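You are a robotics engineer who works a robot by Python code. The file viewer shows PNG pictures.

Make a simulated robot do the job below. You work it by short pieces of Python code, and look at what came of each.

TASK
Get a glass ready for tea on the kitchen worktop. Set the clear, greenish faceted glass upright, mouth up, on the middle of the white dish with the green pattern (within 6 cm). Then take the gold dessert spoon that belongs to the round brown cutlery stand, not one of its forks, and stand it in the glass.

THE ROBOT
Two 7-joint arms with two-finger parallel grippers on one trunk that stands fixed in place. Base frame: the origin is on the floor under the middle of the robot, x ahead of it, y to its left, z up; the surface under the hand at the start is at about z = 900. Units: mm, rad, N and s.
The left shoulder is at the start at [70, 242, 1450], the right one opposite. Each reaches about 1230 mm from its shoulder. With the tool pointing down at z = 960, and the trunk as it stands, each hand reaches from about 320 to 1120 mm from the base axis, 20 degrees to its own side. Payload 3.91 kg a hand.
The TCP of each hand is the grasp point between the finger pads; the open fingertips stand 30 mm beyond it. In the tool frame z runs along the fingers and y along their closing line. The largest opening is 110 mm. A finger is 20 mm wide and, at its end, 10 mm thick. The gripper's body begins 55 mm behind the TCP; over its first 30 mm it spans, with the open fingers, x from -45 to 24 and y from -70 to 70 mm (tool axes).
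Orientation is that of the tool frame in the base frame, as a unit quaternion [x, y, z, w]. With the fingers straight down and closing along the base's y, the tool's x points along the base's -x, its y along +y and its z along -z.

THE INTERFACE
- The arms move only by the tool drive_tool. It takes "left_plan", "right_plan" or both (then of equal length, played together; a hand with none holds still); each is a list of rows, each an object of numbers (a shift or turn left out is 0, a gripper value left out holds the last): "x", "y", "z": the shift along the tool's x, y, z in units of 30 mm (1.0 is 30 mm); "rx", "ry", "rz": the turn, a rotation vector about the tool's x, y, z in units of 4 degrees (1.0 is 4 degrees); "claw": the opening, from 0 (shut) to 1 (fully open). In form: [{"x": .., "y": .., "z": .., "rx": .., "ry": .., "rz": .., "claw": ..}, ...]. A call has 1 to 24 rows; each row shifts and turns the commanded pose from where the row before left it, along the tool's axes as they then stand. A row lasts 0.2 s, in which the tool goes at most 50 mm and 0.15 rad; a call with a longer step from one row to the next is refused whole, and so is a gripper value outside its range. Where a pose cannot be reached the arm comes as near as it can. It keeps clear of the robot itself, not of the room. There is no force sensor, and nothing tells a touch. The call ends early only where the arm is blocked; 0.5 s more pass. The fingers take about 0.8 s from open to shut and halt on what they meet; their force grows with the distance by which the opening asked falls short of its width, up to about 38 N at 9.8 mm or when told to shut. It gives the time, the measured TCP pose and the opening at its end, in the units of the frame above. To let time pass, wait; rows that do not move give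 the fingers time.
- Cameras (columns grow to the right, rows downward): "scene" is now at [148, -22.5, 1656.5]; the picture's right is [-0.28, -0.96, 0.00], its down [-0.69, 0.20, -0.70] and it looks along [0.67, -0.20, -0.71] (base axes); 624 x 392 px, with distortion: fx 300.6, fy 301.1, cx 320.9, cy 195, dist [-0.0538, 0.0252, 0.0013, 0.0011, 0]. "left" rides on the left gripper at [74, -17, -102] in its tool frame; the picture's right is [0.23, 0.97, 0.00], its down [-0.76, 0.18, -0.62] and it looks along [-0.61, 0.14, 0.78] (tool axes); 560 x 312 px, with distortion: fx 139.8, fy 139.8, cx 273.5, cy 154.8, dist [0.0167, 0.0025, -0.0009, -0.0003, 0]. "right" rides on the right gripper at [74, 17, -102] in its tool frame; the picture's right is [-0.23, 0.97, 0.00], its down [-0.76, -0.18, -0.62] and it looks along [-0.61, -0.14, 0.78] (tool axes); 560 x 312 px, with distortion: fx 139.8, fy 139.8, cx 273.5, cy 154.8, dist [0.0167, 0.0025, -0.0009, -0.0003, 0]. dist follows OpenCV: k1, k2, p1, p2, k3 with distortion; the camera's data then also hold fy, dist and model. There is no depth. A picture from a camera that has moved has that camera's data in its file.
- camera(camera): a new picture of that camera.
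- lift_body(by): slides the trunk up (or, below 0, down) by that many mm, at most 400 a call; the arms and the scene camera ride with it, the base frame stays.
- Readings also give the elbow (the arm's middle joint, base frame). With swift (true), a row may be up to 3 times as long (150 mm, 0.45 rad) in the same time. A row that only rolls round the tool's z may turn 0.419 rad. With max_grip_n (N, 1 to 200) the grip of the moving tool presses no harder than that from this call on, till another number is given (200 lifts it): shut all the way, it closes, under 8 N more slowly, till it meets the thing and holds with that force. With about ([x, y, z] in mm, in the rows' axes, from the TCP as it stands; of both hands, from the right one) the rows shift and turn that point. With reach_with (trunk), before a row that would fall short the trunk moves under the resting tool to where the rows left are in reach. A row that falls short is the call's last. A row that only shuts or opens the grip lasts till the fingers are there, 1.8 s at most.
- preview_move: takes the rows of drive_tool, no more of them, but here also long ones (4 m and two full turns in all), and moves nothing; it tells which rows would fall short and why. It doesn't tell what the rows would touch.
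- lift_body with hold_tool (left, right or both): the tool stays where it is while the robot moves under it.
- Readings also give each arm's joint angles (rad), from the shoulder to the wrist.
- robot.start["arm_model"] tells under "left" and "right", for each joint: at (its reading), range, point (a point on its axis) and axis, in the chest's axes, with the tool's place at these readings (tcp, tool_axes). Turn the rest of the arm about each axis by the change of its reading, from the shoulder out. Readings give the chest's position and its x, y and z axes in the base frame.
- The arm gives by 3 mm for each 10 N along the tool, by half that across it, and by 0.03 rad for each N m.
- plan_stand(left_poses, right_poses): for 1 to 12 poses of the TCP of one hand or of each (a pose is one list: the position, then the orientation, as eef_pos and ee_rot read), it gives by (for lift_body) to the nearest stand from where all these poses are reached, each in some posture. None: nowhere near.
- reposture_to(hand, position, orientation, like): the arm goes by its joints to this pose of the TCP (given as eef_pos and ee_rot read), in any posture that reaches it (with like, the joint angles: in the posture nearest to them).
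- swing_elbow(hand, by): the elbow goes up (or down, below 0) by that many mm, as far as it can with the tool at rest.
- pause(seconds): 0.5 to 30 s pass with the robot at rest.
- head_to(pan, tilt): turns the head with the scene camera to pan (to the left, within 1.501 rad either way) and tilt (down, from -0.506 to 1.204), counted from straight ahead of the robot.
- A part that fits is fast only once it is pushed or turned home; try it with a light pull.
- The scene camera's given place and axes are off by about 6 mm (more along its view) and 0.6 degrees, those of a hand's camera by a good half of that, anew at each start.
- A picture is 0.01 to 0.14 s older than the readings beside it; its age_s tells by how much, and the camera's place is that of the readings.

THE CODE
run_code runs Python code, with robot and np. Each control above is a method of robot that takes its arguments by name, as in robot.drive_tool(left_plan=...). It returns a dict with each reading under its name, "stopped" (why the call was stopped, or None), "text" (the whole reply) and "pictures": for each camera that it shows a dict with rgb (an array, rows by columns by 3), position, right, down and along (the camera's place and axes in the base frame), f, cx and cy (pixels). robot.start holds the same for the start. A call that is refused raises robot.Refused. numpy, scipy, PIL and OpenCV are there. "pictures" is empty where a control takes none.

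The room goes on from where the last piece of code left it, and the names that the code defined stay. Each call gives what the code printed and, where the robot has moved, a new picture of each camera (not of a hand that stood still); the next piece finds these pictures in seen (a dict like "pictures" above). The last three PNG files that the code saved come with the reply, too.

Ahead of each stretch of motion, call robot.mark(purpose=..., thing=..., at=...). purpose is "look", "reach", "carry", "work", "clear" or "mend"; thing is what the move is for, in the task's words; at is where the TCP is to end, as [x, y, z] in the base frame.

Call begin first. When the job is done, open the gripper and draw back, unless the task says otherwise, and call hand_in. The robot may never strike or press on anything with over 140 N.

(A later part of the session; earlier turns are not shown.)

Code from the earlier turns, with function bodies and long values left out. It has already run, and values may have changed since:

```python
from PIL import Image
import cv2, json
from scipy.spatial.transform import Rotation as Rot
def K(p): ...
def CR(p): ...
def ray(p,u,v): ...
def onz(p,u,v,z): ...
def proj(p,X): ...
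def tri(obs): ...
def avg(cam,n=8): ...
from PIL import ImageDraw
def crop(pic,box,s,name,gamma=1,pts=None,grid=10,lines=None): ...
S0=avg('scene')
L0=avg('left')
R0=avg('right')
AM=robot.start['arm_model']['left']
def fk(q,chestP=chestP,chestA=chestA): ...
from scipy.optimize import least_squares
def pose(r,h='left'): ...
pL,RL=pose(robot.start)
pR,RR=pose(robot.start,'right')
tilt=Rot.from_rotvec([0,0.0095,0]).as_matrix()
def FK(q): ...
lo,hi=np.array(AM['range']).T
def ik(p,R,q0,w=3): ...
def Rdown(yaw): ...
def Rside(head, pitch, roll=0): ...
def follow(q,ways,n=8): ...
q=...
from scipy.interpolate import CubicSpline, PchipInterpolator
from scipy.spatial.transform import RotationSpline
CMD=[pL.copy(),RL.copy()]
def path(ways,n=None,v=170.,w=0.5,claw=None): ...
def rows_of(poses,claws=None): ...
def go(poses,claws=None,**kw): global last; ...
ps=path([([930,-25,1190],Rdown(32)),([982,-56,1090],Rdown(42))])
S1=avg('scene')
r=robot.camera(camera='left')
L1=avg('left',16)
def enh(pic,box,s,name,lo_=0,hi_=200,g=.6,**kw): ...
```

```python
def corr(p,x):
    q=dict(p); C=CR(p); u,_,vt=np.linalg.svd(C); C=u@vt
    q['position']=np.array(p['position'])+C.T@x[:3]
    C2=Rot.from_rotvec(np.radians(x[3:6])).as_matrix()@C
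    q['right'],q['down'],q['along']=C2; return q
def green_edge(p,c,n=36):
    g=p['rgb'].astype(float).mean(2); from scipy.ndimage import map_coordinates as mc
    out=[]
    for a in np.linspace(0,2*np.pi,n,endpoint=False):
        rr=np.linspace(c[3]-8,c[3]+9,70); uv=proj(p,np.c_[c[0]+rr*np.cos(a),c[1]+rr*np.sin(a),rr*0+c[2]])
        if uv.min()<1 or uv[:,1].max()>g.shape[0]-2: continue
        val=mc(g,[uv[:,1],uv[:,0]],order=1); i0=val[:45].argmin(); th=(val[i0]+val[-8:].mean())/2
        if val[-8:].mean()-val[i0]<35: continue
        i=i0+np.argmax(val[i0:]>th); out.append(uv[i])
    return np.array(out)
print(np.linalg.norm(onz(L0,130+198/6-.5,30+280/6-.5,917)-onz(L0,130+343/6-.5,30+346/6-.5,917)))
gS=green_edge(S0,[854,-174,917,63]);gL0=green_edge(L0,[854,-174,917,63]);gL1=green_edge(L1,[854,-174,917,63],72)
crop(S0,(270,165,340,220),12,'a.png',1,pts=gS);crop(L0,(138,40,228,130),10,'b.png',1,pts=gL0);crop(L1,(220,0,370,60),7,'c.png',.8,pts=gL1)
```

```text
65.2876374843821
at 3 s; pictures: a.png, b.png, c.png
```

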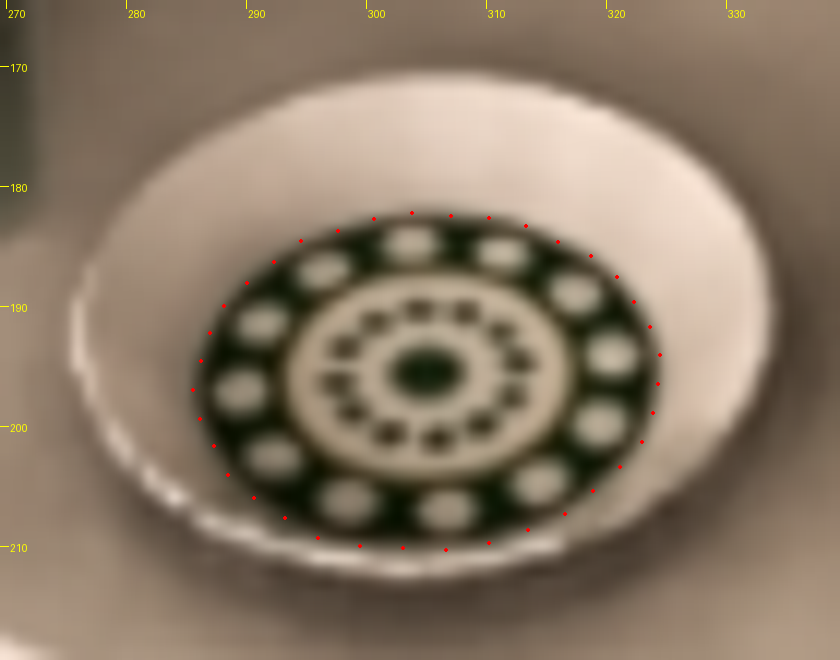

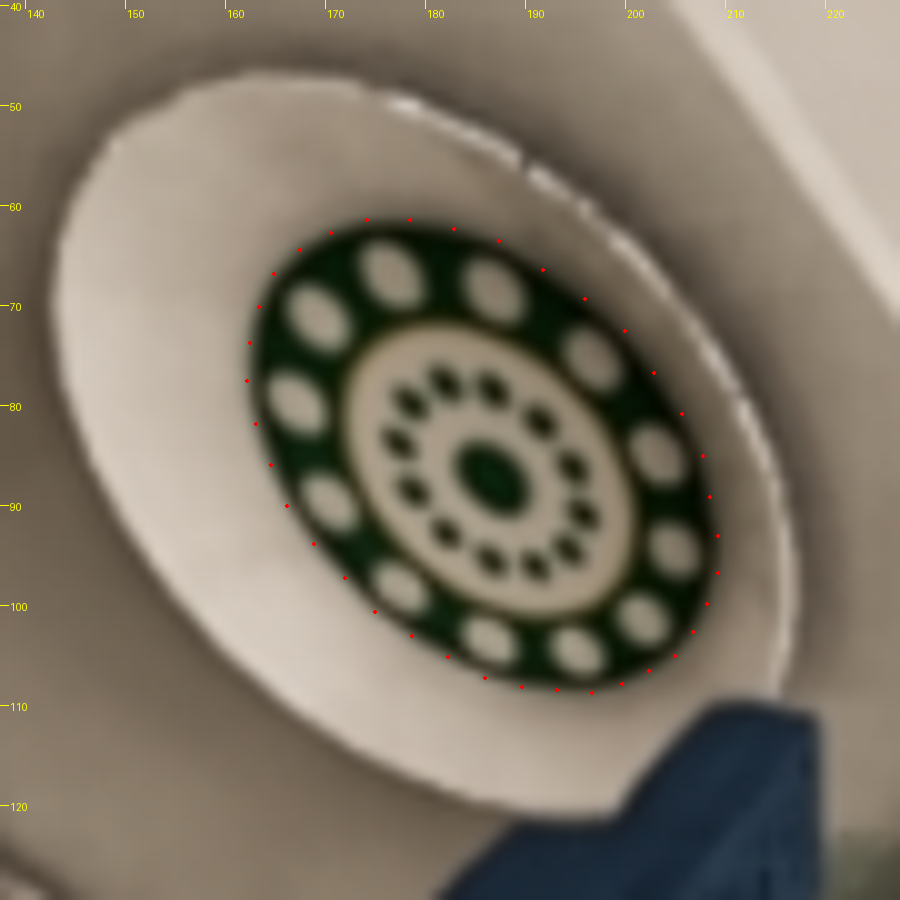

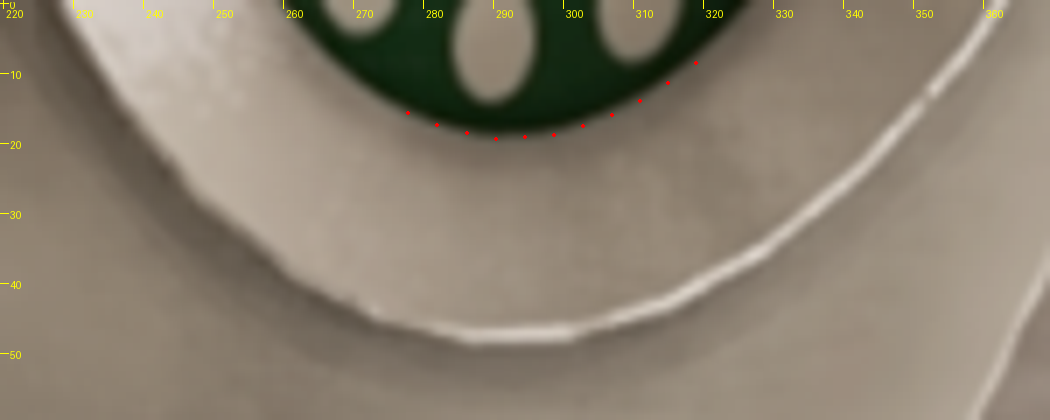

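```python
PIC={'S0':(S0,'s'),'L0':(L0,'l'),'R0':(R0,'r'),'L1':(L1,'l')}
PTS={'boxfb':([970,6,905],[('S0',248.3,184.6),('L0',242.3,130.3),('R0',397,137),('L1',291.6,116)]),
 'knob':([1040,9,1031],[('S0',239.9,146.3),('L0',235,165.8),('L1',259,170.3)]),
 'boxrb':([1040,-66,905],[('L1',238.5,107.6),('S0',266.6,168.3)]),
 'dishc':([855,-174,915],[('S0',305.1,195.4),('L0',186.7,87.3),('R0',358,124.3)]),
 'sock1':([494,-451,955],[('S0',434.3,255.3),('R0',275.5,29.5)]),
 'sock2':([551,-508,955],[('S0',441.3,234.3),('R0',261.3,61)]),
}
CIR={'green':([854,-174,917,65],[('S0',gS[gS[:,1]<207]),('L0',gL0),('L1',gL1)]),
 'drim':([854,-174,945,95],[('S0',[(275.3,191),(281,179),(293,173),(306,170.3),(320,173),(330,180),(333.8,190),(331,199),(322,207.5),(305,212.4),(290,210.2),(279,203)]),
   ('L0',[(142.7,70),(146,57),(154,50),(166,46.5),(180,49.4),(196,59),(209,73.5),(216,89),(217.2,101),(195,121.6),(177,117),(160,104.5),(147,87)]),
   ('L1',[(228.5,2),(237,15),(247,28),(260,38.5),(273,45.3),(287,48.8),(301,48.2),(315,43.8),(329,36.3),(343,24),(353,13),(362,2)])]),
 'grim':([985,-57,1005,35],[('L1',[(240.3,110),(241.8,118),(246,126),(253,132.5),(262,135.4),(271,136.2),(281,133),(289,125.5),(293.3,113),(292.3,103),(286.5,92.5),(247.5,92.5),(243,101),(265,84.3)]),
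   ('S0',[(252.3,158),(273,157.5),(262.5,151.3)]),('L0',[(209.8,147),(213,151),(229,143.5)])]),
 'gbase':([985,-57,905,26],[('L1',[(266,76.7),(276,78.5),(259.5,81)]),('S0',[(266,185.3),(260.5,183.3),(271.7,182)]),('L0',[(224,122.3),(229,124.5)])]),
}
def BA(PIC,PTS,CIR,extra=None,show=True):
    names=list(PTS);cn=list(CIR)
    x0=np.r_[np.zeros(18),np.concatenate([PTS[n][0] for n in names]),np.concatenate([CIR[n][0] for n in cn])].astype(float)
    def unpack(x):
        e={'s':x[:6],'l':x[6:12],'r':x[12:18]}
        cams={k:corr(p,e[c]) for k,(p,c) in PIC.items()}
        P={n:x[18+3*i:21+3*i] for i,n in enumerate(names)}; o=18+3*len(names)
        C={n:x[o+4*i:o+4*i+4] for i,n in enumerate(cn)}
        return e,cams,P,C
    def f(x,det=False):
        e,cams,P,C=unpack(x); res={}
        res['prior']=np.r_[e['s']/[3,3,6,.35,.35,.35],e['l']/[2,2,3,.22,.22,.22],e['r']/[2,2,3,.22,.22,.22]]
        for n in names: res[n]=np.concatenate([(proj(cams[k],P[n])[0]-[u,v])/.4 for k,u,v in PTS[n][1]])
        for n in cn:
            c=C[n];rs=[]
            for k,uv in CIR[n][1]:
                uv=np.array(uv,float);p=cams[k]
                nn=cv2.undistortPoints(uv[:,None],K(p),np.array(p['dist'],float))[:,0]; d=np.c_[nn,np.ones(len(nn))]@CR(p)
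                X=p['position']+d*((c[2]-p['position'][2])/d[:,2])[:,None]
                a=np.arctan2(X[:,1]-c[1],X[:,0]-c[0]); cir=lambda a:np.c_[c[0]+c[3]*np.cos(a),c[1]+c[3]*np.sin(a),a*0+c[2]]
                u0=proj(p,cir(a));tn=proj(p,cir(a+.01))-u0;tn/=np.linalg.norm(tn,axis=1)[:,None]
                rs.append(((uv-u0)[:,0]*tn[:,1]-(uv-u0)[:,1]*tn[:,0])/(.5*max(1,(len(uv)/8)**.5)))
            res[n]=np.concatenate(rs)
        if extra: res['extra']=np.array(extra(cams,P,C))
        return res if det else np.concatenate(list(res.values()))
    s=least_squares(f,x0,loss='soft_l1',f_scale=2.); e,cams,P,C=unpack(s.x)
    sd=np.sqrt(np.diag(np.linalg.pinv(s.jac.T@s.jac))); _,_,Psd,Csd=unpack(sd)
    if show:
        for k in e: print(k,np.round(e[k],2).tolist())
        rs=f(s.x,True)
        for n in P: print(n,P[n],'+-',Psd[n],'rms %.1f'%np.sqrt(np.mean(rs[n]**2)))
        for n in C: print(n,C[n],'+-',Csd[n],'rms %.1f'%np.sqrt(np.mean(rs[n]**2)))
        if extra: print('extra',rs['extra'])
    return e,cams,P,C
def ex(cams,P,C): return [*(C['grim'][:2]-C['gbase'][:2])/.3,(C['gbase'][2]-P['boxfb'][2])/.5,(P['boxrb'][2]-P['boxfb'][2])/.5,*(C['green'][:2]-P['dishc'][:2])/.3,*(C['drim'][:2]-P['dishc'][:2])/.5]
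E,cams,PP,CC=BA(PIC,PTS,CIR,ex)
def circ(c,n=40): a=np.linspace(0,2*np.pi,n); return np.c_[c[0]+c[3]*np.cos(a),c[1]+c[3]*np.sin(a),a*0+c[2]]
enh(L1,(228,68,308,148),10,'a.png',0,150,.6,lines=[proj(cams['L1'],circ(CC[k])) for k in ('grim','gbase')])
enh(S0,(240,140,290,195),12,'b.png',0,170,.6,lines=[proj(cams['S0'],circ(CC[k])) for k in ('grim','gbase')])
def tipl(p,R,w=110): return [[p+R@[x,s*(w/2+y),30] for x,y in ((-10,0),(10,0),(10,10),(-10,10),(-10,0))] for s in (1,-1)]
crop(S0,(150,100,250,160),9,'c.png',.7,lines=[proj(cams['S0'],l) for l in tipl(pL,RL)])
```

```text
s [1.35, 0.4, -8.31, 0.03, -0.11, -0.06]
l [0.17, 3.01, 0.52, 0.13, 0.02, 0.02]
r [-0.06, -1.19, 3.39, -0.12, 0.14, 0.09]
boxfb [975.7   6.7 902.1] +- [1.4 1.5 3.2] rms 0.5
knob [1055.4    8.3 1021.2] +- [1.7 1.5 3. ] rms 0.4
boxrb [1056.6  -72.7  902. ] +- [1.6 1.5 3.2] rms 1.3
dishc [ 860.9 -177.8  909.4] +- [1.5 1.6 3.1] rms 0.6
sock1 [ 491.4 -454.3  957.6] +- [2.4 2.3 4.9] rms 0.3
sock2 [ 548.6 -511.   959.4] +- [2.5 2.6 5.6] rms 0.0
green [ 860.9 -177.8  907.9   67.8] +- [1.5 1.6 2.9 0.4] rms 0.2
drim [ 861.1 -177.8  934.4  100.5] +- [1.5 1.6 2.9 0.4] rms 0.6
grim [ 988.8  -58.5 1000.4   37.6] +- [1.3 1.4 3.2 0.5] rms 0.8
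gbase [988.7 -58.5 902.1  29.3] +- [1.3 1.4 3.2 1. ] rms 0.9
extra [ 0.3 -0.  -0.1 -0.3 -0.1  0.   0.4 -0.1]
at 3 s; pictures: a.png, b.png, c.png
```

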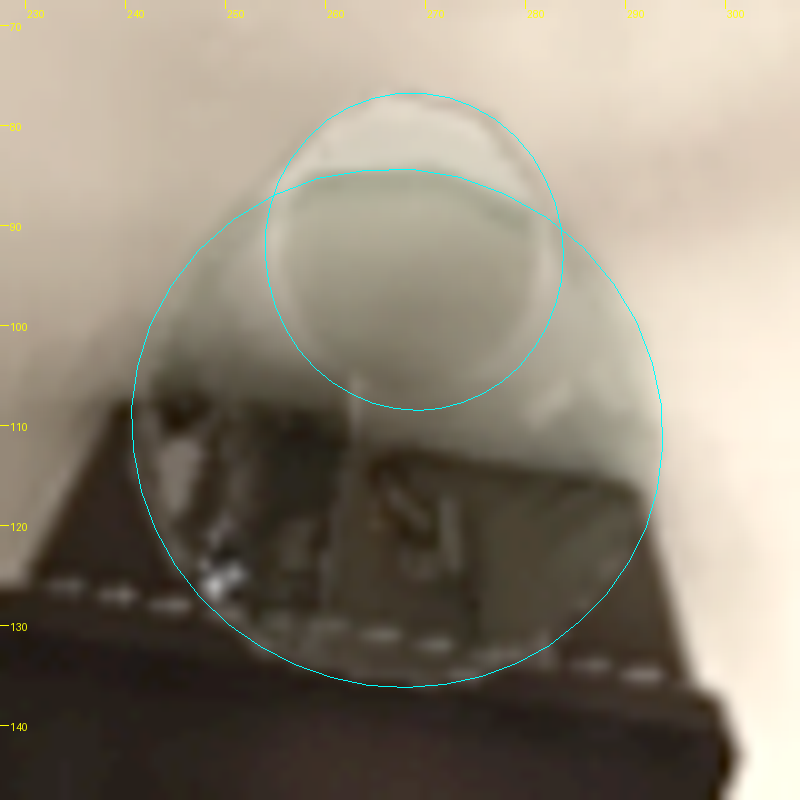

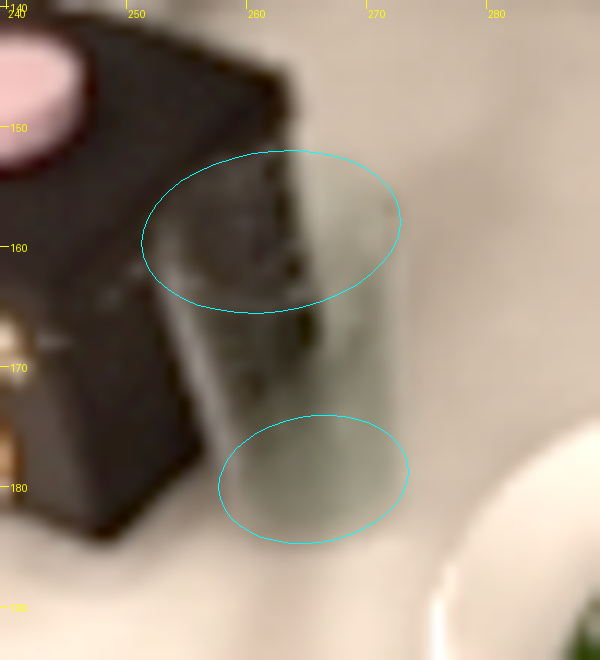

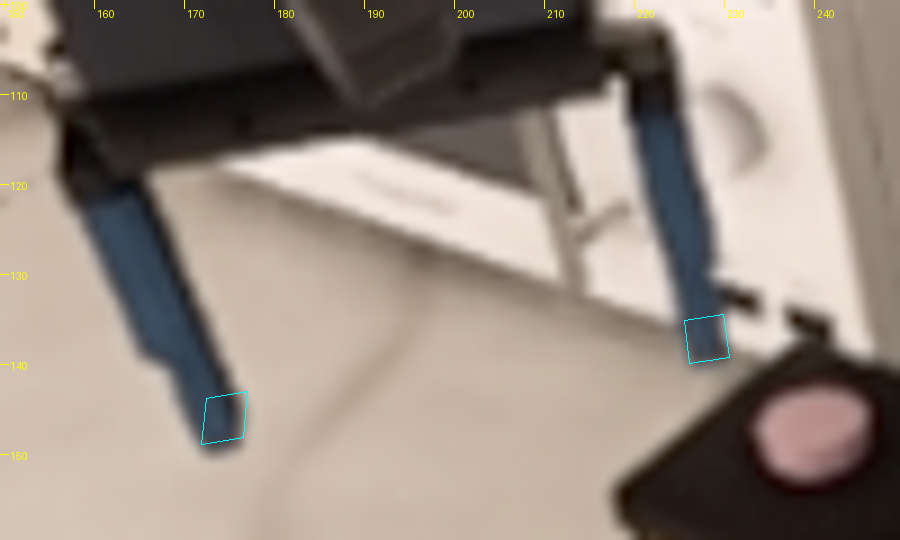

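```python
c=cams['L1']
for uv in [(258,84.7),(272,84.3),(281,89),(253,132.5),(262,135.3),(271,136.2),(281,133),(240.3,110),(246,126),(293.3,113),(265.5,76.7),(276.5,78.7)]:
    z=1000.4 if uv[1]>80 else 902
    X=onz(c,*uv,z)-np.r_[CC['grim'][:2],z]; print(uv,'r %.1f ang %.1f'%(np.hypot(*X[:2]),np.degrees(np.arctan2(X[1],X[0]))))
# rectified view at rim height
def rect(p,cen,z,half,res=.1,name='a.png',g=.6,hi_=150):
    n=int(2*half/res); a=(np.arange(n)+.5)*res-half; Y,X=np.meshgrid(-a,-a)
    uv=proj(p,np.c_[cen[0]+X.ravel(),cen[1]+Y.ravel(),np.full(n*n,z)]).reshape(n,n,2).astype(np.float32)
    im=cv2.remap(p['rgb'],uv[...,0],uv[...,1],cv2.INTER_CUBIC).astype(float)
    im=Image.fromarray((np.clip(im/hi_,0,1)**g*255).astype(np.uint8)); d=ImageDraw.Draw(im)
    for t in range(-int(half//10)*10,int(half)+1,10):
        s=(half-t)/res; d.text((s,2),'%d'%(cen[1]+t),fill=(255,255,0)); d.line([s,0,s,8],fill=(255,255,0)); d.text((10,s),'%d'%(cen[0]+t),fill=(255,255,0)); d.line([0,s,8,s],fill=(255,255,0))
    im.save(name)
rect(c,[989,-58],1000.4,50)
```

```text
(258, 84.7) r 38.7 ang -108.9
(272, 84.3) r 38.3 ang -135.3
(281, 89) r 37.1 ang -154.6
(253, 132.5) r 38.5 ang 17.9
(262, 135.3) r 37.0 ang 40.2
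(271, 136.2) r 37.7 ang 62.3
(281, 133) r 37.7 ang 88.0
(240.3, 110) r 38.0 ang -42.5
(246, 126) r 38.2 ang -4.2
(293.3, 113) r 36.9 ang 146.1
(265.5, 76.7) r 30.0 ang -114.1
(276.5, 78.7) r 30.0 ang -154.1
at 3 s; pictures: a.png
```

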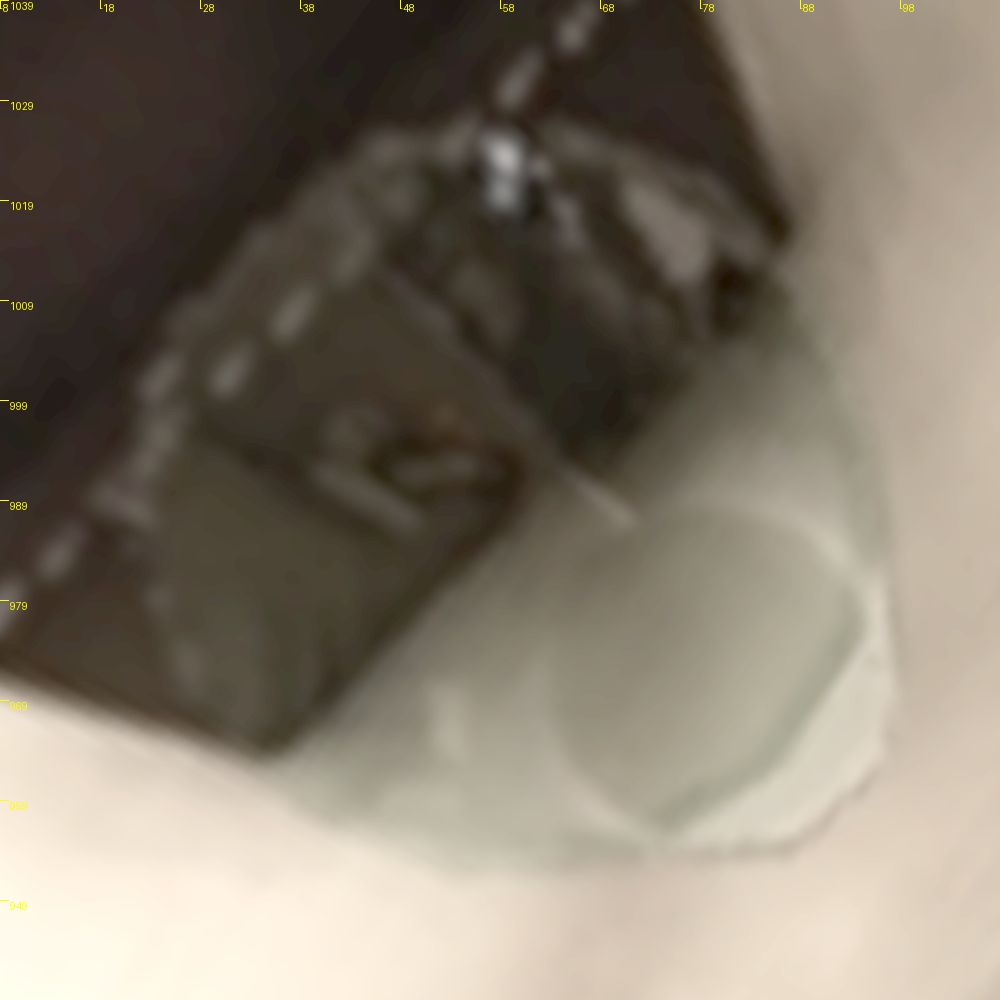

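```python
CMD[0]=pose(last)[0]
G=np.array([988.3,-58.7,988.])
ps=path([([G[0],G[1],1045],Rdown(52)),(G,Rdown(54))],n=8)
robot.mark(purpose='reach',thing='the clear, greenish faceted glass',at=G.tolist())
go(ps,claws=[0.93]*len(ps))
L2=avg('left');r2=last
c=corr(L2,E['l'])
enh(L2,(190,40,370,190),6,'a.png',0,190,.6,lines=[proj(c,circ(CC[k])) for k in ('grim','gbase')])
```

```text
stopped None t 6.1 pos [988.7 -59.3 988.1] err [ 0.4 -0.6  0.1] rot err deg [0.2 0.4 0. ] w 102.0 q [1.299, 0.066, -1.588, 0.78, -1.744, 1.349, -1.463] elbow [592.6, 241.2, 1299.9] chest [15.6, -1.5, 1449.3]
at 6 s; pictures: scene, left, a.png
```

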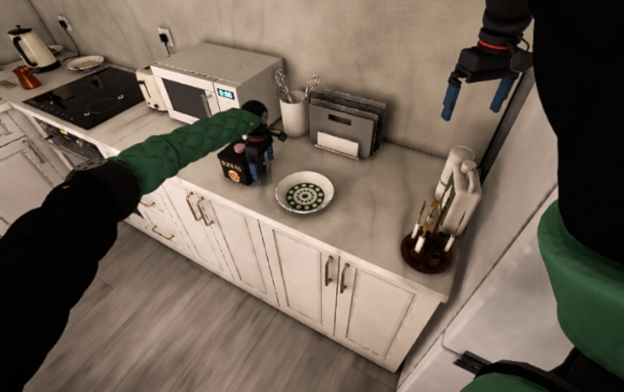

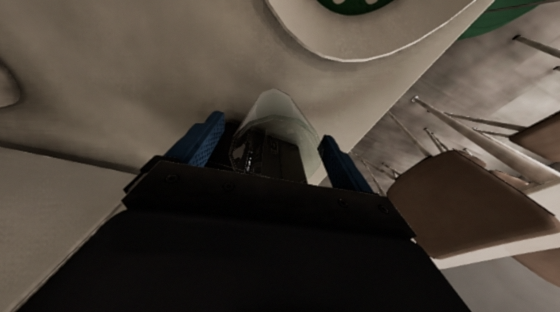

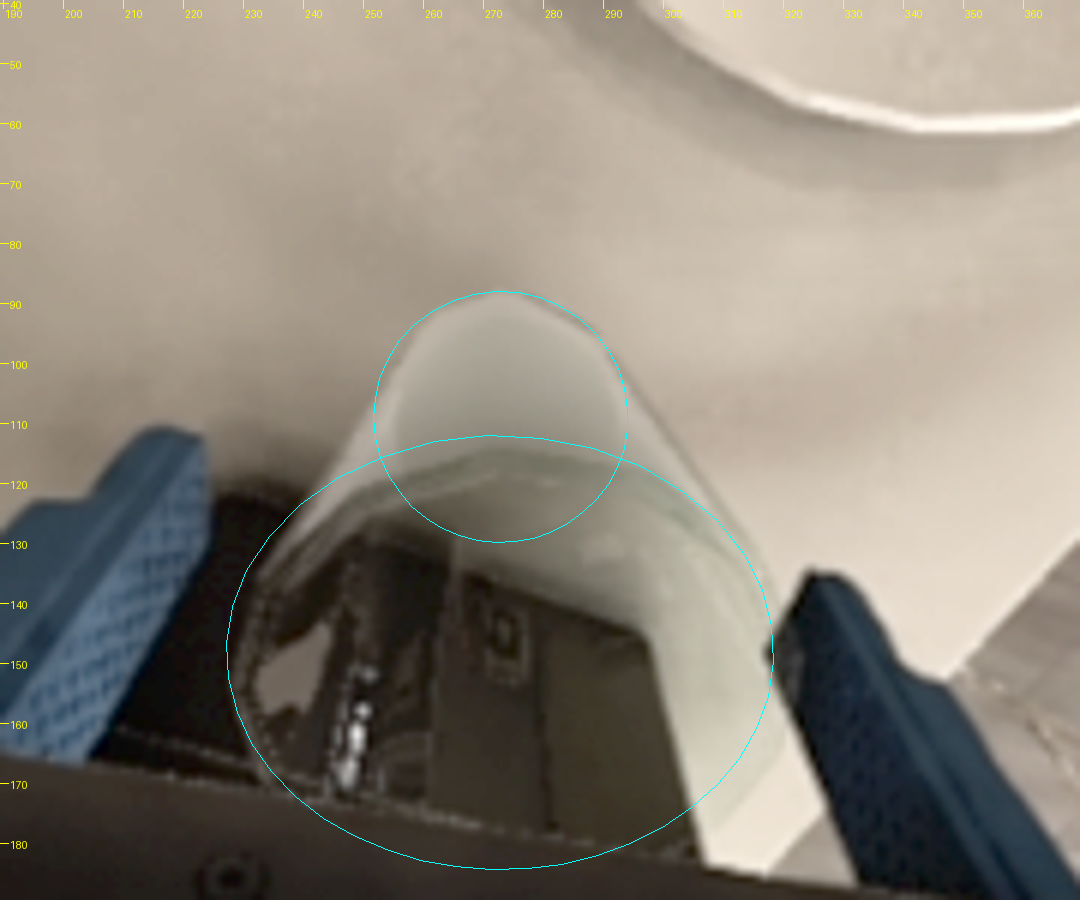

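```python
PIC['L2']=(L2,'l')
CIR['grim'][1].append(('L2',[(250,119.7),(272,114),(291,116.5),(309,127),(322,155),(316,172),(232.3,137),(229.7,152),(233,168)]))
CIR['gbase'][1].append(('L2',[(273.3,88.5),(288,94.5),(260,94)]))
PTS['boxfb'][1].append(('L2',297.6,145.5))
CIR['drim'][1].append(('L2',[(297,43),(307,50),(321,56.8),(342,61.3),(364,60.7)]))
E,cams,PP,CC=BA(PIC,PTS,CIR,ex)
p,R=pose(last); print('glass in tool frame',R.T@(CC['grim'][:3]-p))
c=cams['L2']
def pad(p,R,w): return [[p+R@[x,s*w/2,z] for x,z in ((-10,-40),(-10,30),(10,30),(10,-40))] for s in (1,-1)]
enh(L2,(190,70,370,190),6,'a.png',0,190,.6,lines=[proj(c,circ(CC[k])) for k in ('grim','gbase')]+[proj(c,l) for l in pad(p,R,102)])
```

```text
s [1.14, 0.29, -7.02, -0.03, -0.11, -0.24]
l [-0.14, 2.27, 0.53, 0.31, 0.07, -0.04]
r [0.17, -0.83, 3.09, -0.07, 0.07, 0.06]
boxfb [974.8   6.5 905.8] +- [1.3 1.4 2.8] rms 0.9
knob [1055.2    7.2 1022.5] +- [1.6 1.5 2.8] rms 0.3
boxrb [1055.5  -73.4  905.7] +- [1.5 1.4 2.8] rms 1.4
dishc [ 861.3 -177.6  911. ] +- [1.5 1.4 2.9] rms 0.7
sock1 [ 492.2 -453.4  957.2] +- [2.3 2.1 4.8] rms 0.4
sock2 [ 549.4 -510.3  958.8] +- [2.4 2.5 5.5] rms 0.0
green [ 861.3 -177.6  909.    67.8] +- [1.5 1.4 2.7 0.4] rms 0.2
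drim [ 861.4 -177.8  935.8  100.1] +- [1.4 1.4 2.6 0.4] rms 0.7
grim [ 986.8  -60.1 1006.4   36.6] +- [1.2 1.3 2.5 0.3] rms 1.6
gbase [986.9 -60.  905.7  27.6] +- [1.2 1.3 2.8 0.7] rms 0.7
extra [-0.1 -0.1 -0.3 -0.3  0.   0.1  0.2 -0.3]
glass in tool frame [  1.7   1.2 -18.3]
at 6 s; pictures: a.png
```

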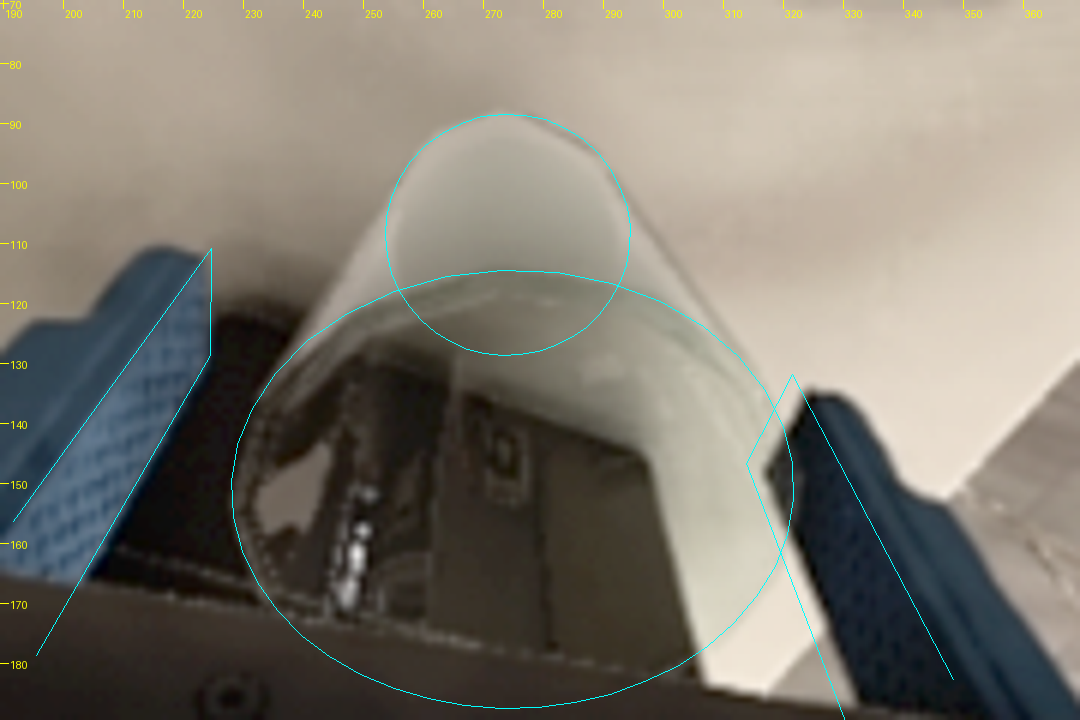

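```python
r=robot.drive_tool(left_plan=[{'claw':0.0}],max_grip_n=20); last=r
print(r['text'])
L3=avg('left')
enh(L3,(190,70,370,190),6,'a.png',0,190,.6)
```

```text
clock: 7.9
left_eef_pos: [988.7, -59.6, 988.2]
left_ee_rot: [-0.454, 0.891, 0.003, -0.002]
left_width: 71.7
left_joint angles: [1.299, 0.063, -1.59, 0.777, -1.745, 1.351, -1.463]
left_elbow: [593.1, 239.4, 1305.0]
right_eef_pos: [586.9, -483.3, 1363.5]
right_ee_rot: [0.0, 1.0, 0.0, -0.001]
right_width: 110.0
right_joint angles: [2.564, -0.225, 2.421, 2.138, -2.377, -0.817, -1.138]
right_elbow: [383.7, -145.2, 1879.8]
left joints allow a turn about the tool's z of: [1.396, -4.538]
trunk travel left (down, up): [-895.0, 45.0]
chest position: [15.5, -1.3, 1449.3]
chest axes: [[0.9999, 0.0001, -0.0107], [-0.0001, 1.0, 0.0011], [0.0107, -0.0011, 0.9999]]
head pan, tilt: [-0.283, 0.787]
at 8 s; pictures: scene, left, a.png
```

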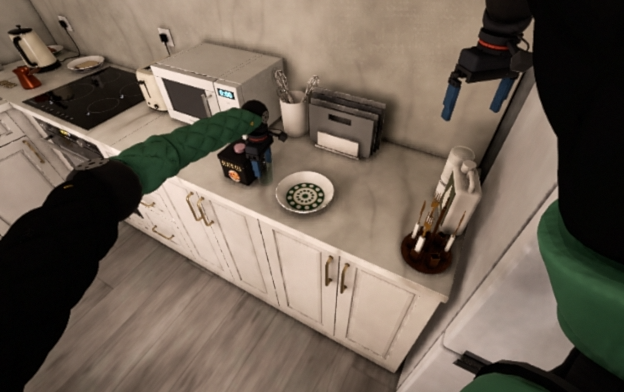

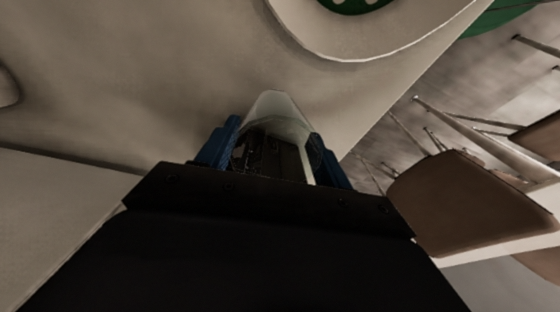

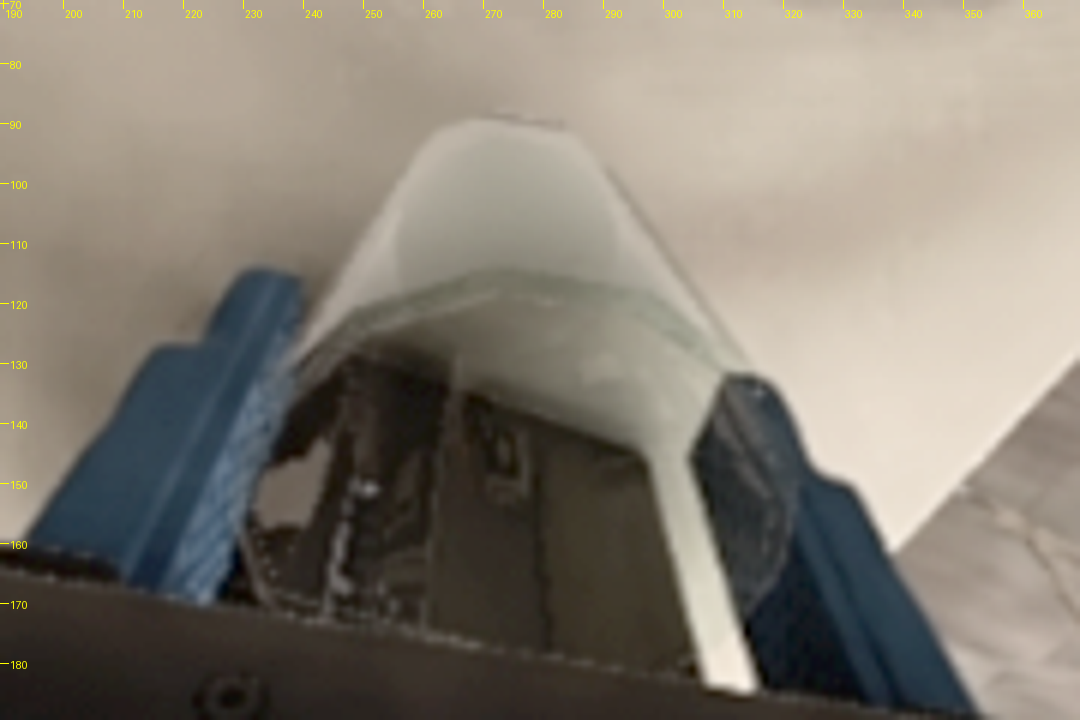

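```python
CMD[0]=pose(last)[0]
g0=CMD[0].copy(); T=np.array([862.3,-176.6,1001.])
ps=path([(g0+[-4,-4,25],Rdown(54)),(g0+[-28,-26,60],Rdown(52)),(np.r_[(g0[:2]*.3+T[:2]*.7),1052],Rdown(46)),(T+[3,3,22],Rdown(43)),(T,Rdown(43))],n=15)
print(np.array([p for p,R in ps]))
robot.mark(purpose='carry',thing='the clear, greenish faceted glass',at=[862.3,-176.6,993])
go(ps)
L4=avg('left');S4=avg('scene');r4=last
c=corr(L4,E['l'])
enh(L4,(150,10,400,190),4,'a.png',0,200,.7,lines=[proj(c,circ(CC[k])) for k in ('green','drim')])
crop(S4,(215,110,345,220),8,'b.png',.7)
```

```text
[[ 988.3  -60.   993.7]
 [ 986.6  -61.7 1005.1]
 [ 982.1  -66.1 1020.9]
 [ 973.1  -74.3 1037.8]
 [ 962.2  -84.3 1047.8]
 [ 950.4  -95.1 1049.5]
 [ 936.7 -107.7 1050.7]
 [ 922.3 -121.1 1051.5]
 [ 908.2 -134.1 1051.9]
 [ 895.2 -146.1 1051.3]
 [ 881.2 -158.9 1043.9]
 [ 869.5 -169.6 1031.6]
 [ 864.2 -174.7 1018.4]
 [ 862.5 -176.3 1006.8]
 [ 862.3 -176.6 1001. ]]
stopped None t 11.4 pos [ 862.7 -177.6 1002.1] err [ 0.4 -1.   1.1] rot err deg [0.  0.3 0.1] w 18.3 q [1.302, 0.066, -1.635, 1.124, -1.785, 1.379, -1.3] elbow [590.9, 239.8, 1303.1] chest [15.0, -2.9, 1450.0]
at 12 s; pictures: scene, left, a.png, b.png
```

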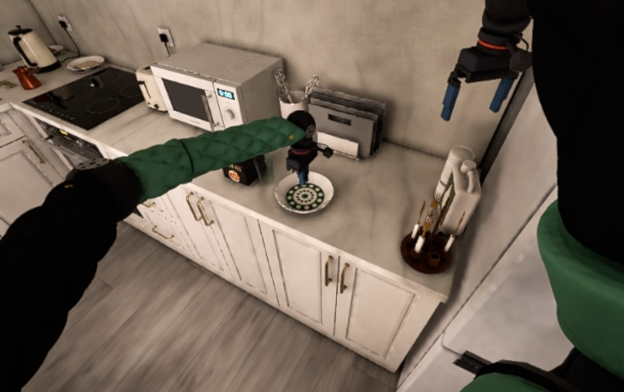

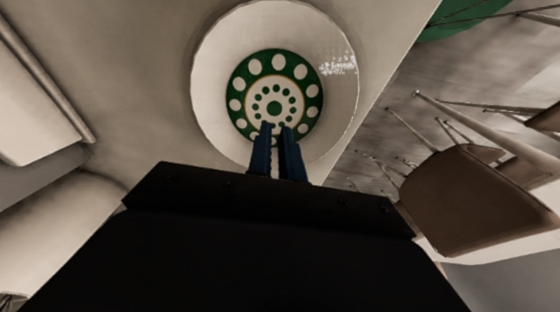

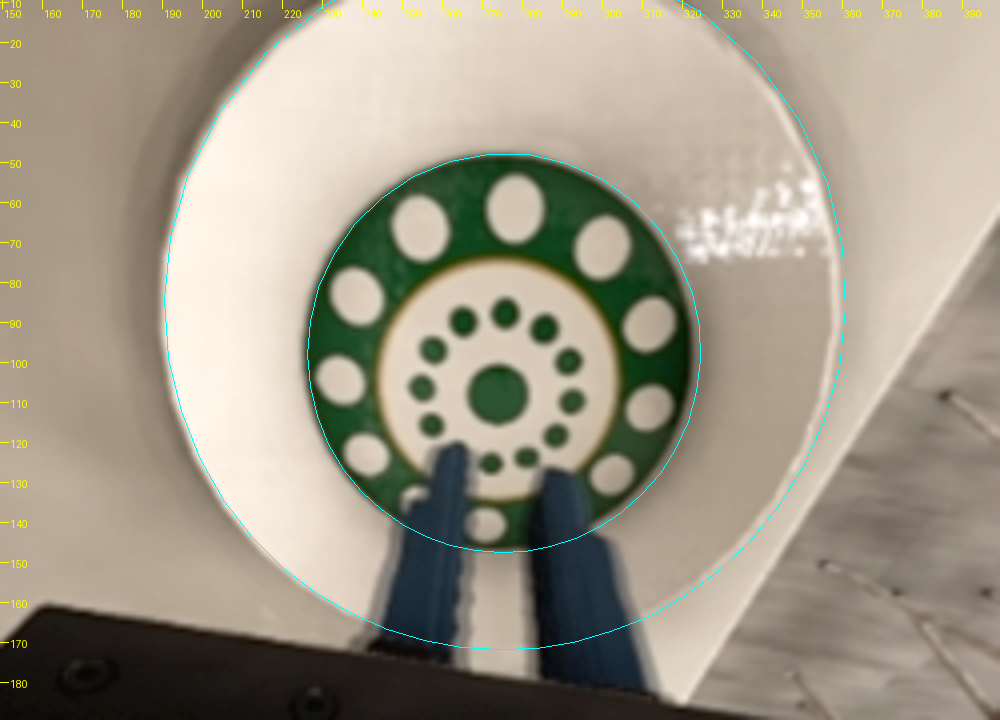

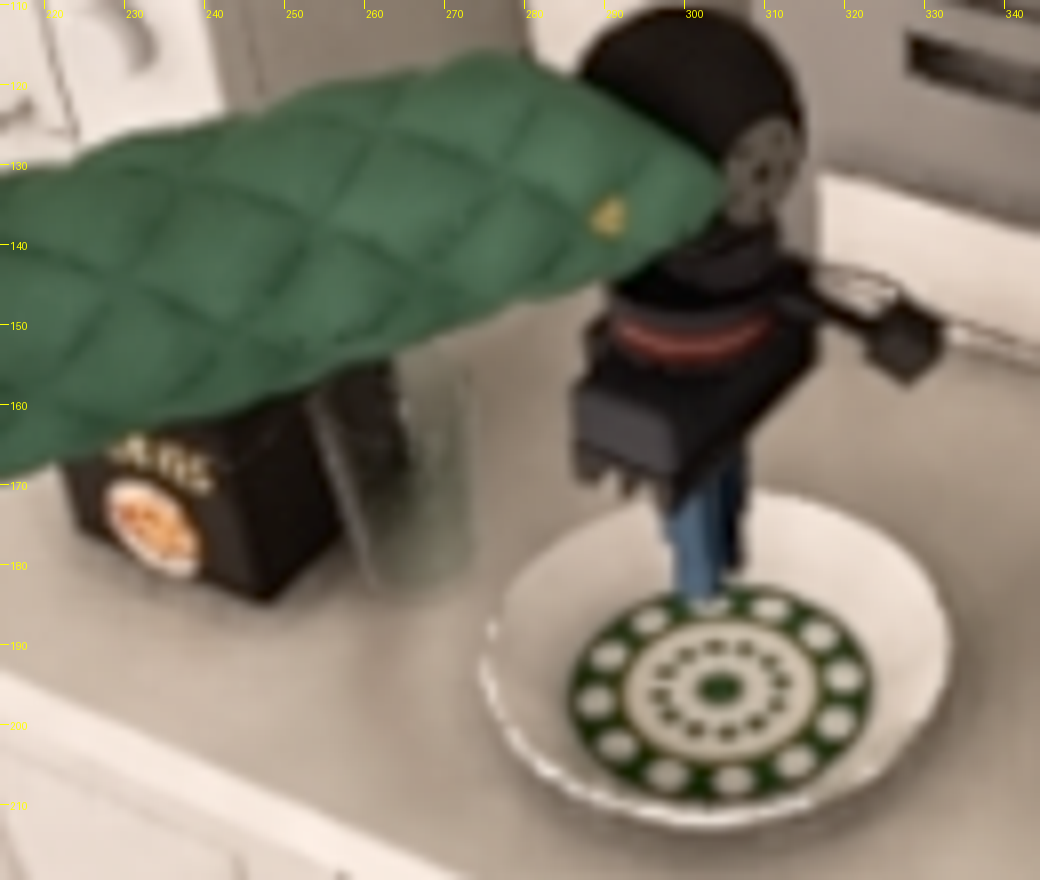

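```python
print(r4['text'])
S5=avg('scene',16); L5=avg('left',8)
c5=corr(S5,E['s']); c0=corr(S0,E['s'])
ln=lambda c:[proj(c,circ(CC[k])) for k in ('grim','gbase')]
enh(S5,(215,140,290,195),12,'a.png',0,170,.6,pts=proj(c5,[PP['boxfb'][:3],PP['boxrb'],CC['gbase'][:3],CC['grim'][:3]]))
enh(S0,(215,140,290,195),12,'b.png',0,170,.6,pts=proj(c0,[PP['boxfb'][:3],PP['boxrb'],CC['gbase'][:3],CC['grim'][:3]]))
enh(L5,(220,90,330,190),8,'c.png',0,200,.6)
```

```text
clock: 11.4
left_eef_pos: [862.7, -177.6, 1002.1]
left_ee_rot: [-0.367, 0.93, 0.001, -0.002]
left_width: 18.3
left_joint angles: [1.302, 0.066, -1.635, 1.124, -1.785, 1.379, -1.3]
left_elbow: [590.9, 239.8, 1303.1]
right_eef_pos: [586.8, -483.6, 1363.5]
right_ee_rot: [0.0, 1.0, 0.0, -0.001]
right_width: 110.0
right_joint angles: [2.564, -0.227, 2.423, 2.138, -2.377, -0.819, -1.136]
right_elbow: [383.7, -145.2, 1879.8]
left joints allow a turn about the tool's z of: [1.571, -4.712]
trunk travel left (down, up): [-895.0, 45.0]
chest position: [15.0, -2.9, 1450.0]
chest axes: [[0.9999, 0.0, -0.0104], [0.0, 1.0, 0.0016], [0.0104, -0.0016, 0.9999]]
head pan, tilt: [-0.283, 0.787]
at 12 s; pictures: a.png, b.png, c.png
```

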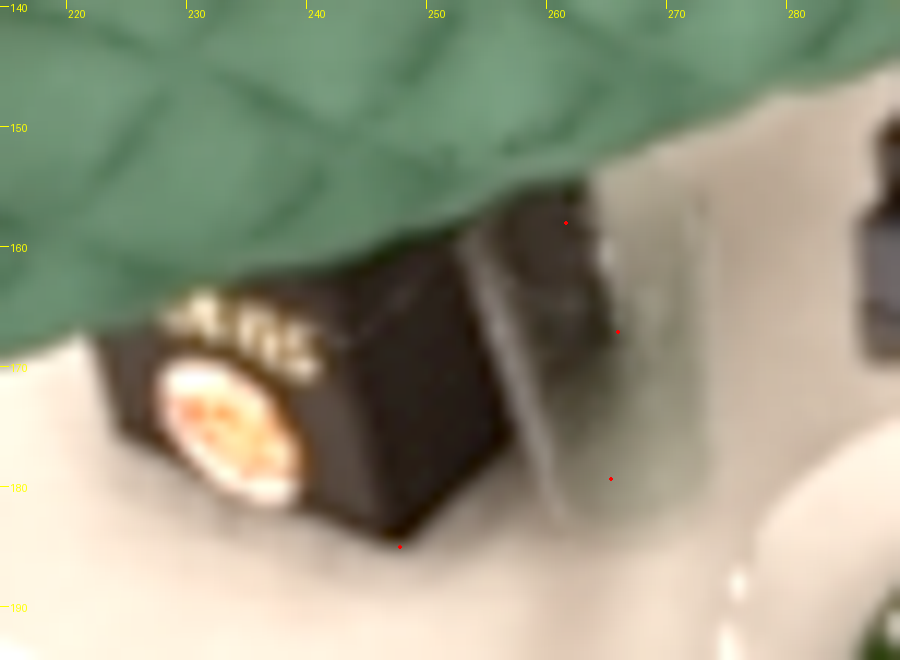

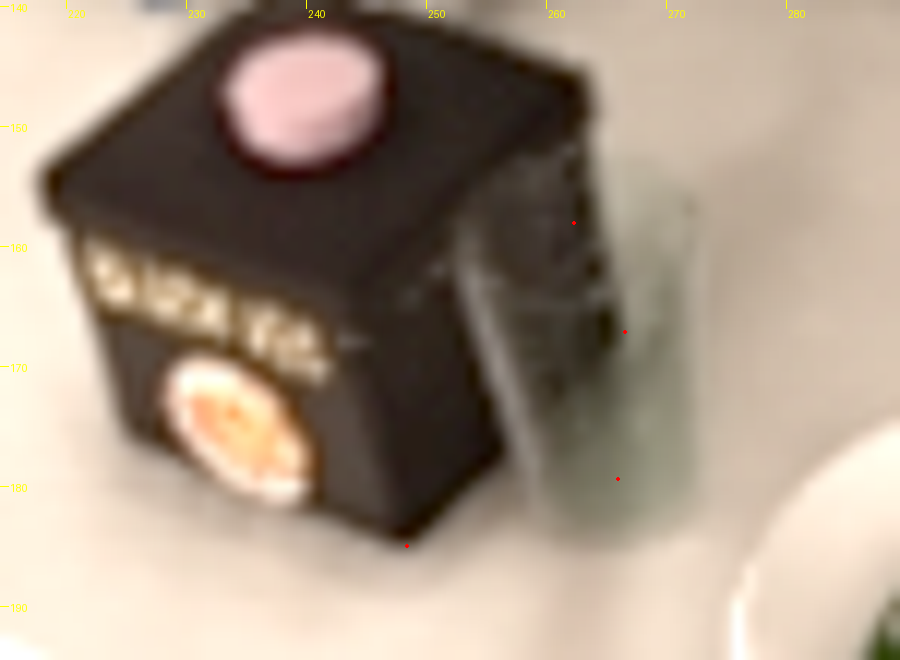

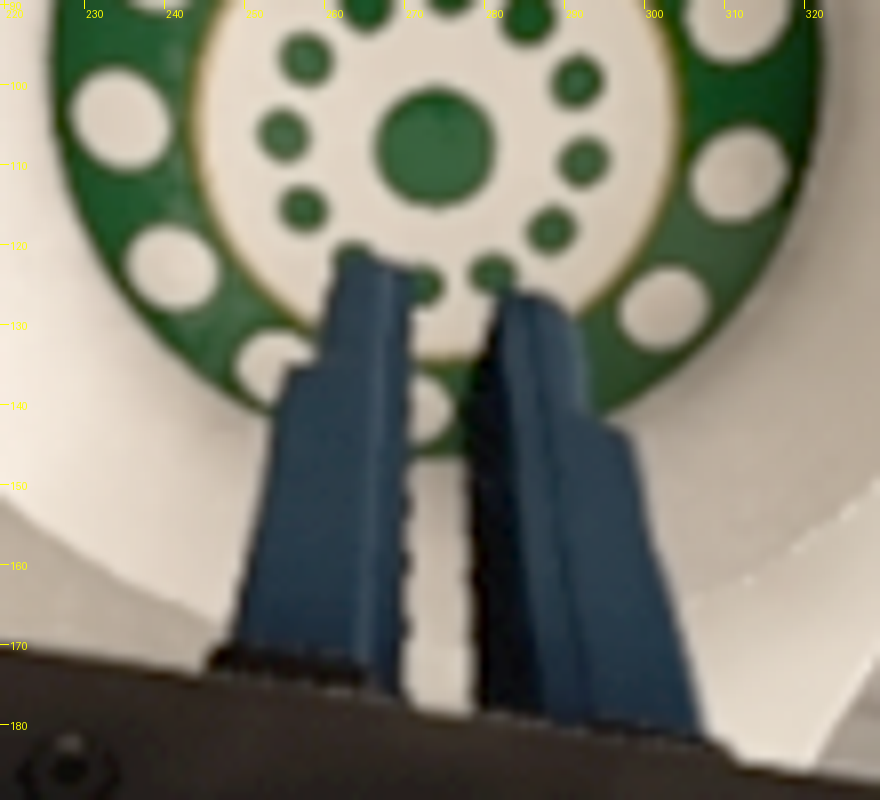

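```python
def Rtilt(yaw,a): return Rdown(yaw)@Rot.from_euler('y',-a,degrees=True).as_matrix()
Rg=Rtilt(50,45); print(Rg.round(2).tolist())
CMD[0]=pose(last)[0]
pre=np.array([984,-64,976.])-95*Rg[:,2]
ps=path([([890,-155,1032],Rtilt(46,22)),(pre,Rg)],n=9)
print(pre,robot.preview_move(left_plan=rows_of(ps))['text'])
follow(np.array(last['left_joint angles']),[('pre',pre,Rg),('g',[984,-64,976.],Rg),('pl',[858,-181,982.],Rg)])
for p,R in ps: print(p,p+R[:,2]*30,p+R@[74,-17,-102])
```

```text
[[-0.45, -0.77, 0.45], [-0.54, 0.64, 0.54], [-0.71, 0.0, -0.71]]
[ 940.8 -115.5 1043.2] every row is in reach
pre [1.45, -0.05, -1.95, 1.04, -2.2, 1.56, -1.01] err 0.0 elbow [ 615.2  179.4 1364.9] wrist [ 854.4 -218.4 1177.6]
g [1.37, -0.05, -1.99, 0.88, -2.24, 1.43, -1.08] err 0.0 elbow [ 606.9  181.  1322.6] wrist [ 897.6 -166.9 1110.4]
pl [1.37, -0.13, -1.98, 1.09, -2.23, 1.62, -0.87] err 0.0 elbow [ 600.5  138.  1324.5] wrist [ 771.6 -283.9 1116.4]
[ 864.6 -175.9 1006.2] [ 865.5 -175.   976.2] [ 819.5 -241.9 1105.1]
[ 870.4 -171.  1015.4] [ 873.3 -168.1  985.7] [ 819.5 -244.  1106.2]
[ 877.8 -164.9 1023.7] [ 882.9 -159.9  994.6] [ 821.6 -244.8 1105.1]
[ 886.3 -158.  1030.1] [ 893.4 -150.8 1001.8] [ 825.8 -244.2 1101.3]
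[ 895.9 -150.3 1034.5] [ 904.8 -140.9 1007.4] [ 832.2 -242.3 1094.7]
[ 907.4 -141.2 1038.3] [ 917.9 -129.7 1012.7] [ 841.6 -238.5 1087. ]
[ 920.7 -131.  1041.3] [ 932.6 -117.3 1017.4] [ 853.7 -232.7 1077.9]
[ 934.6 -120.2 1042.9] [ 947.8 -104.7 1020.9] [ 867.5 -225.3 1067.7]
[ 940.8 -115.5 1043.2] [ 954.5  -99.2 1022. ] [ 873.8 -221.7 1063. ]
at 12 s; pictures: scene
```

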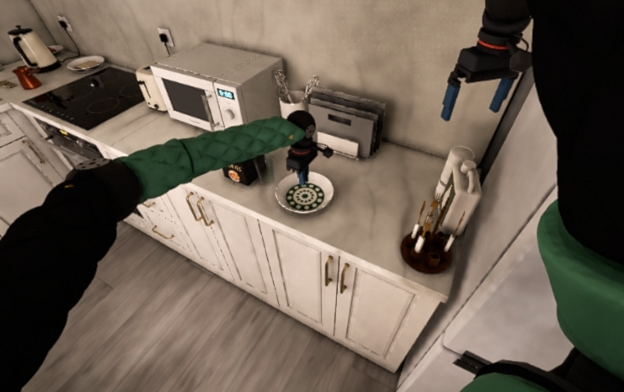

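```python
robot.mark(purpose='mend',thing='the clear, greenish faceted glass',at=pre.tolist())
go(ps,claws=[0.92]*len(ps),max_grip_n=200)
L6=avg('left',12);r6=last
c=corr(L6,E['l'])
enh(L6,(200,30,350,180),7,'a.png',0,190,.6,lines=[proj(c,circ(CC[k])) for k in ('grim','gbase')],pts=proj(c,[PP['boxfb'],PP['boxrb'],PP['knob']]))
enh(L6,(200,30,350,180),7,'b.png',0,190,.6)
```

```text
stopped None t 14.4 pos [ 943.  -115.9 1042.9] err [ 2.2 -0.4 -0.3] rot err deg [0.2 0.2 0.2] w 101.7 q [1.456, -0.052, -1.962, 1.049, -2.19, 1.562, -1.009] elbow [604.6, 180.1, 1374.3] chest [14.8, -2.7, 1448.8]
at 14 s; pictures: scene, left, a.png, b.png
```

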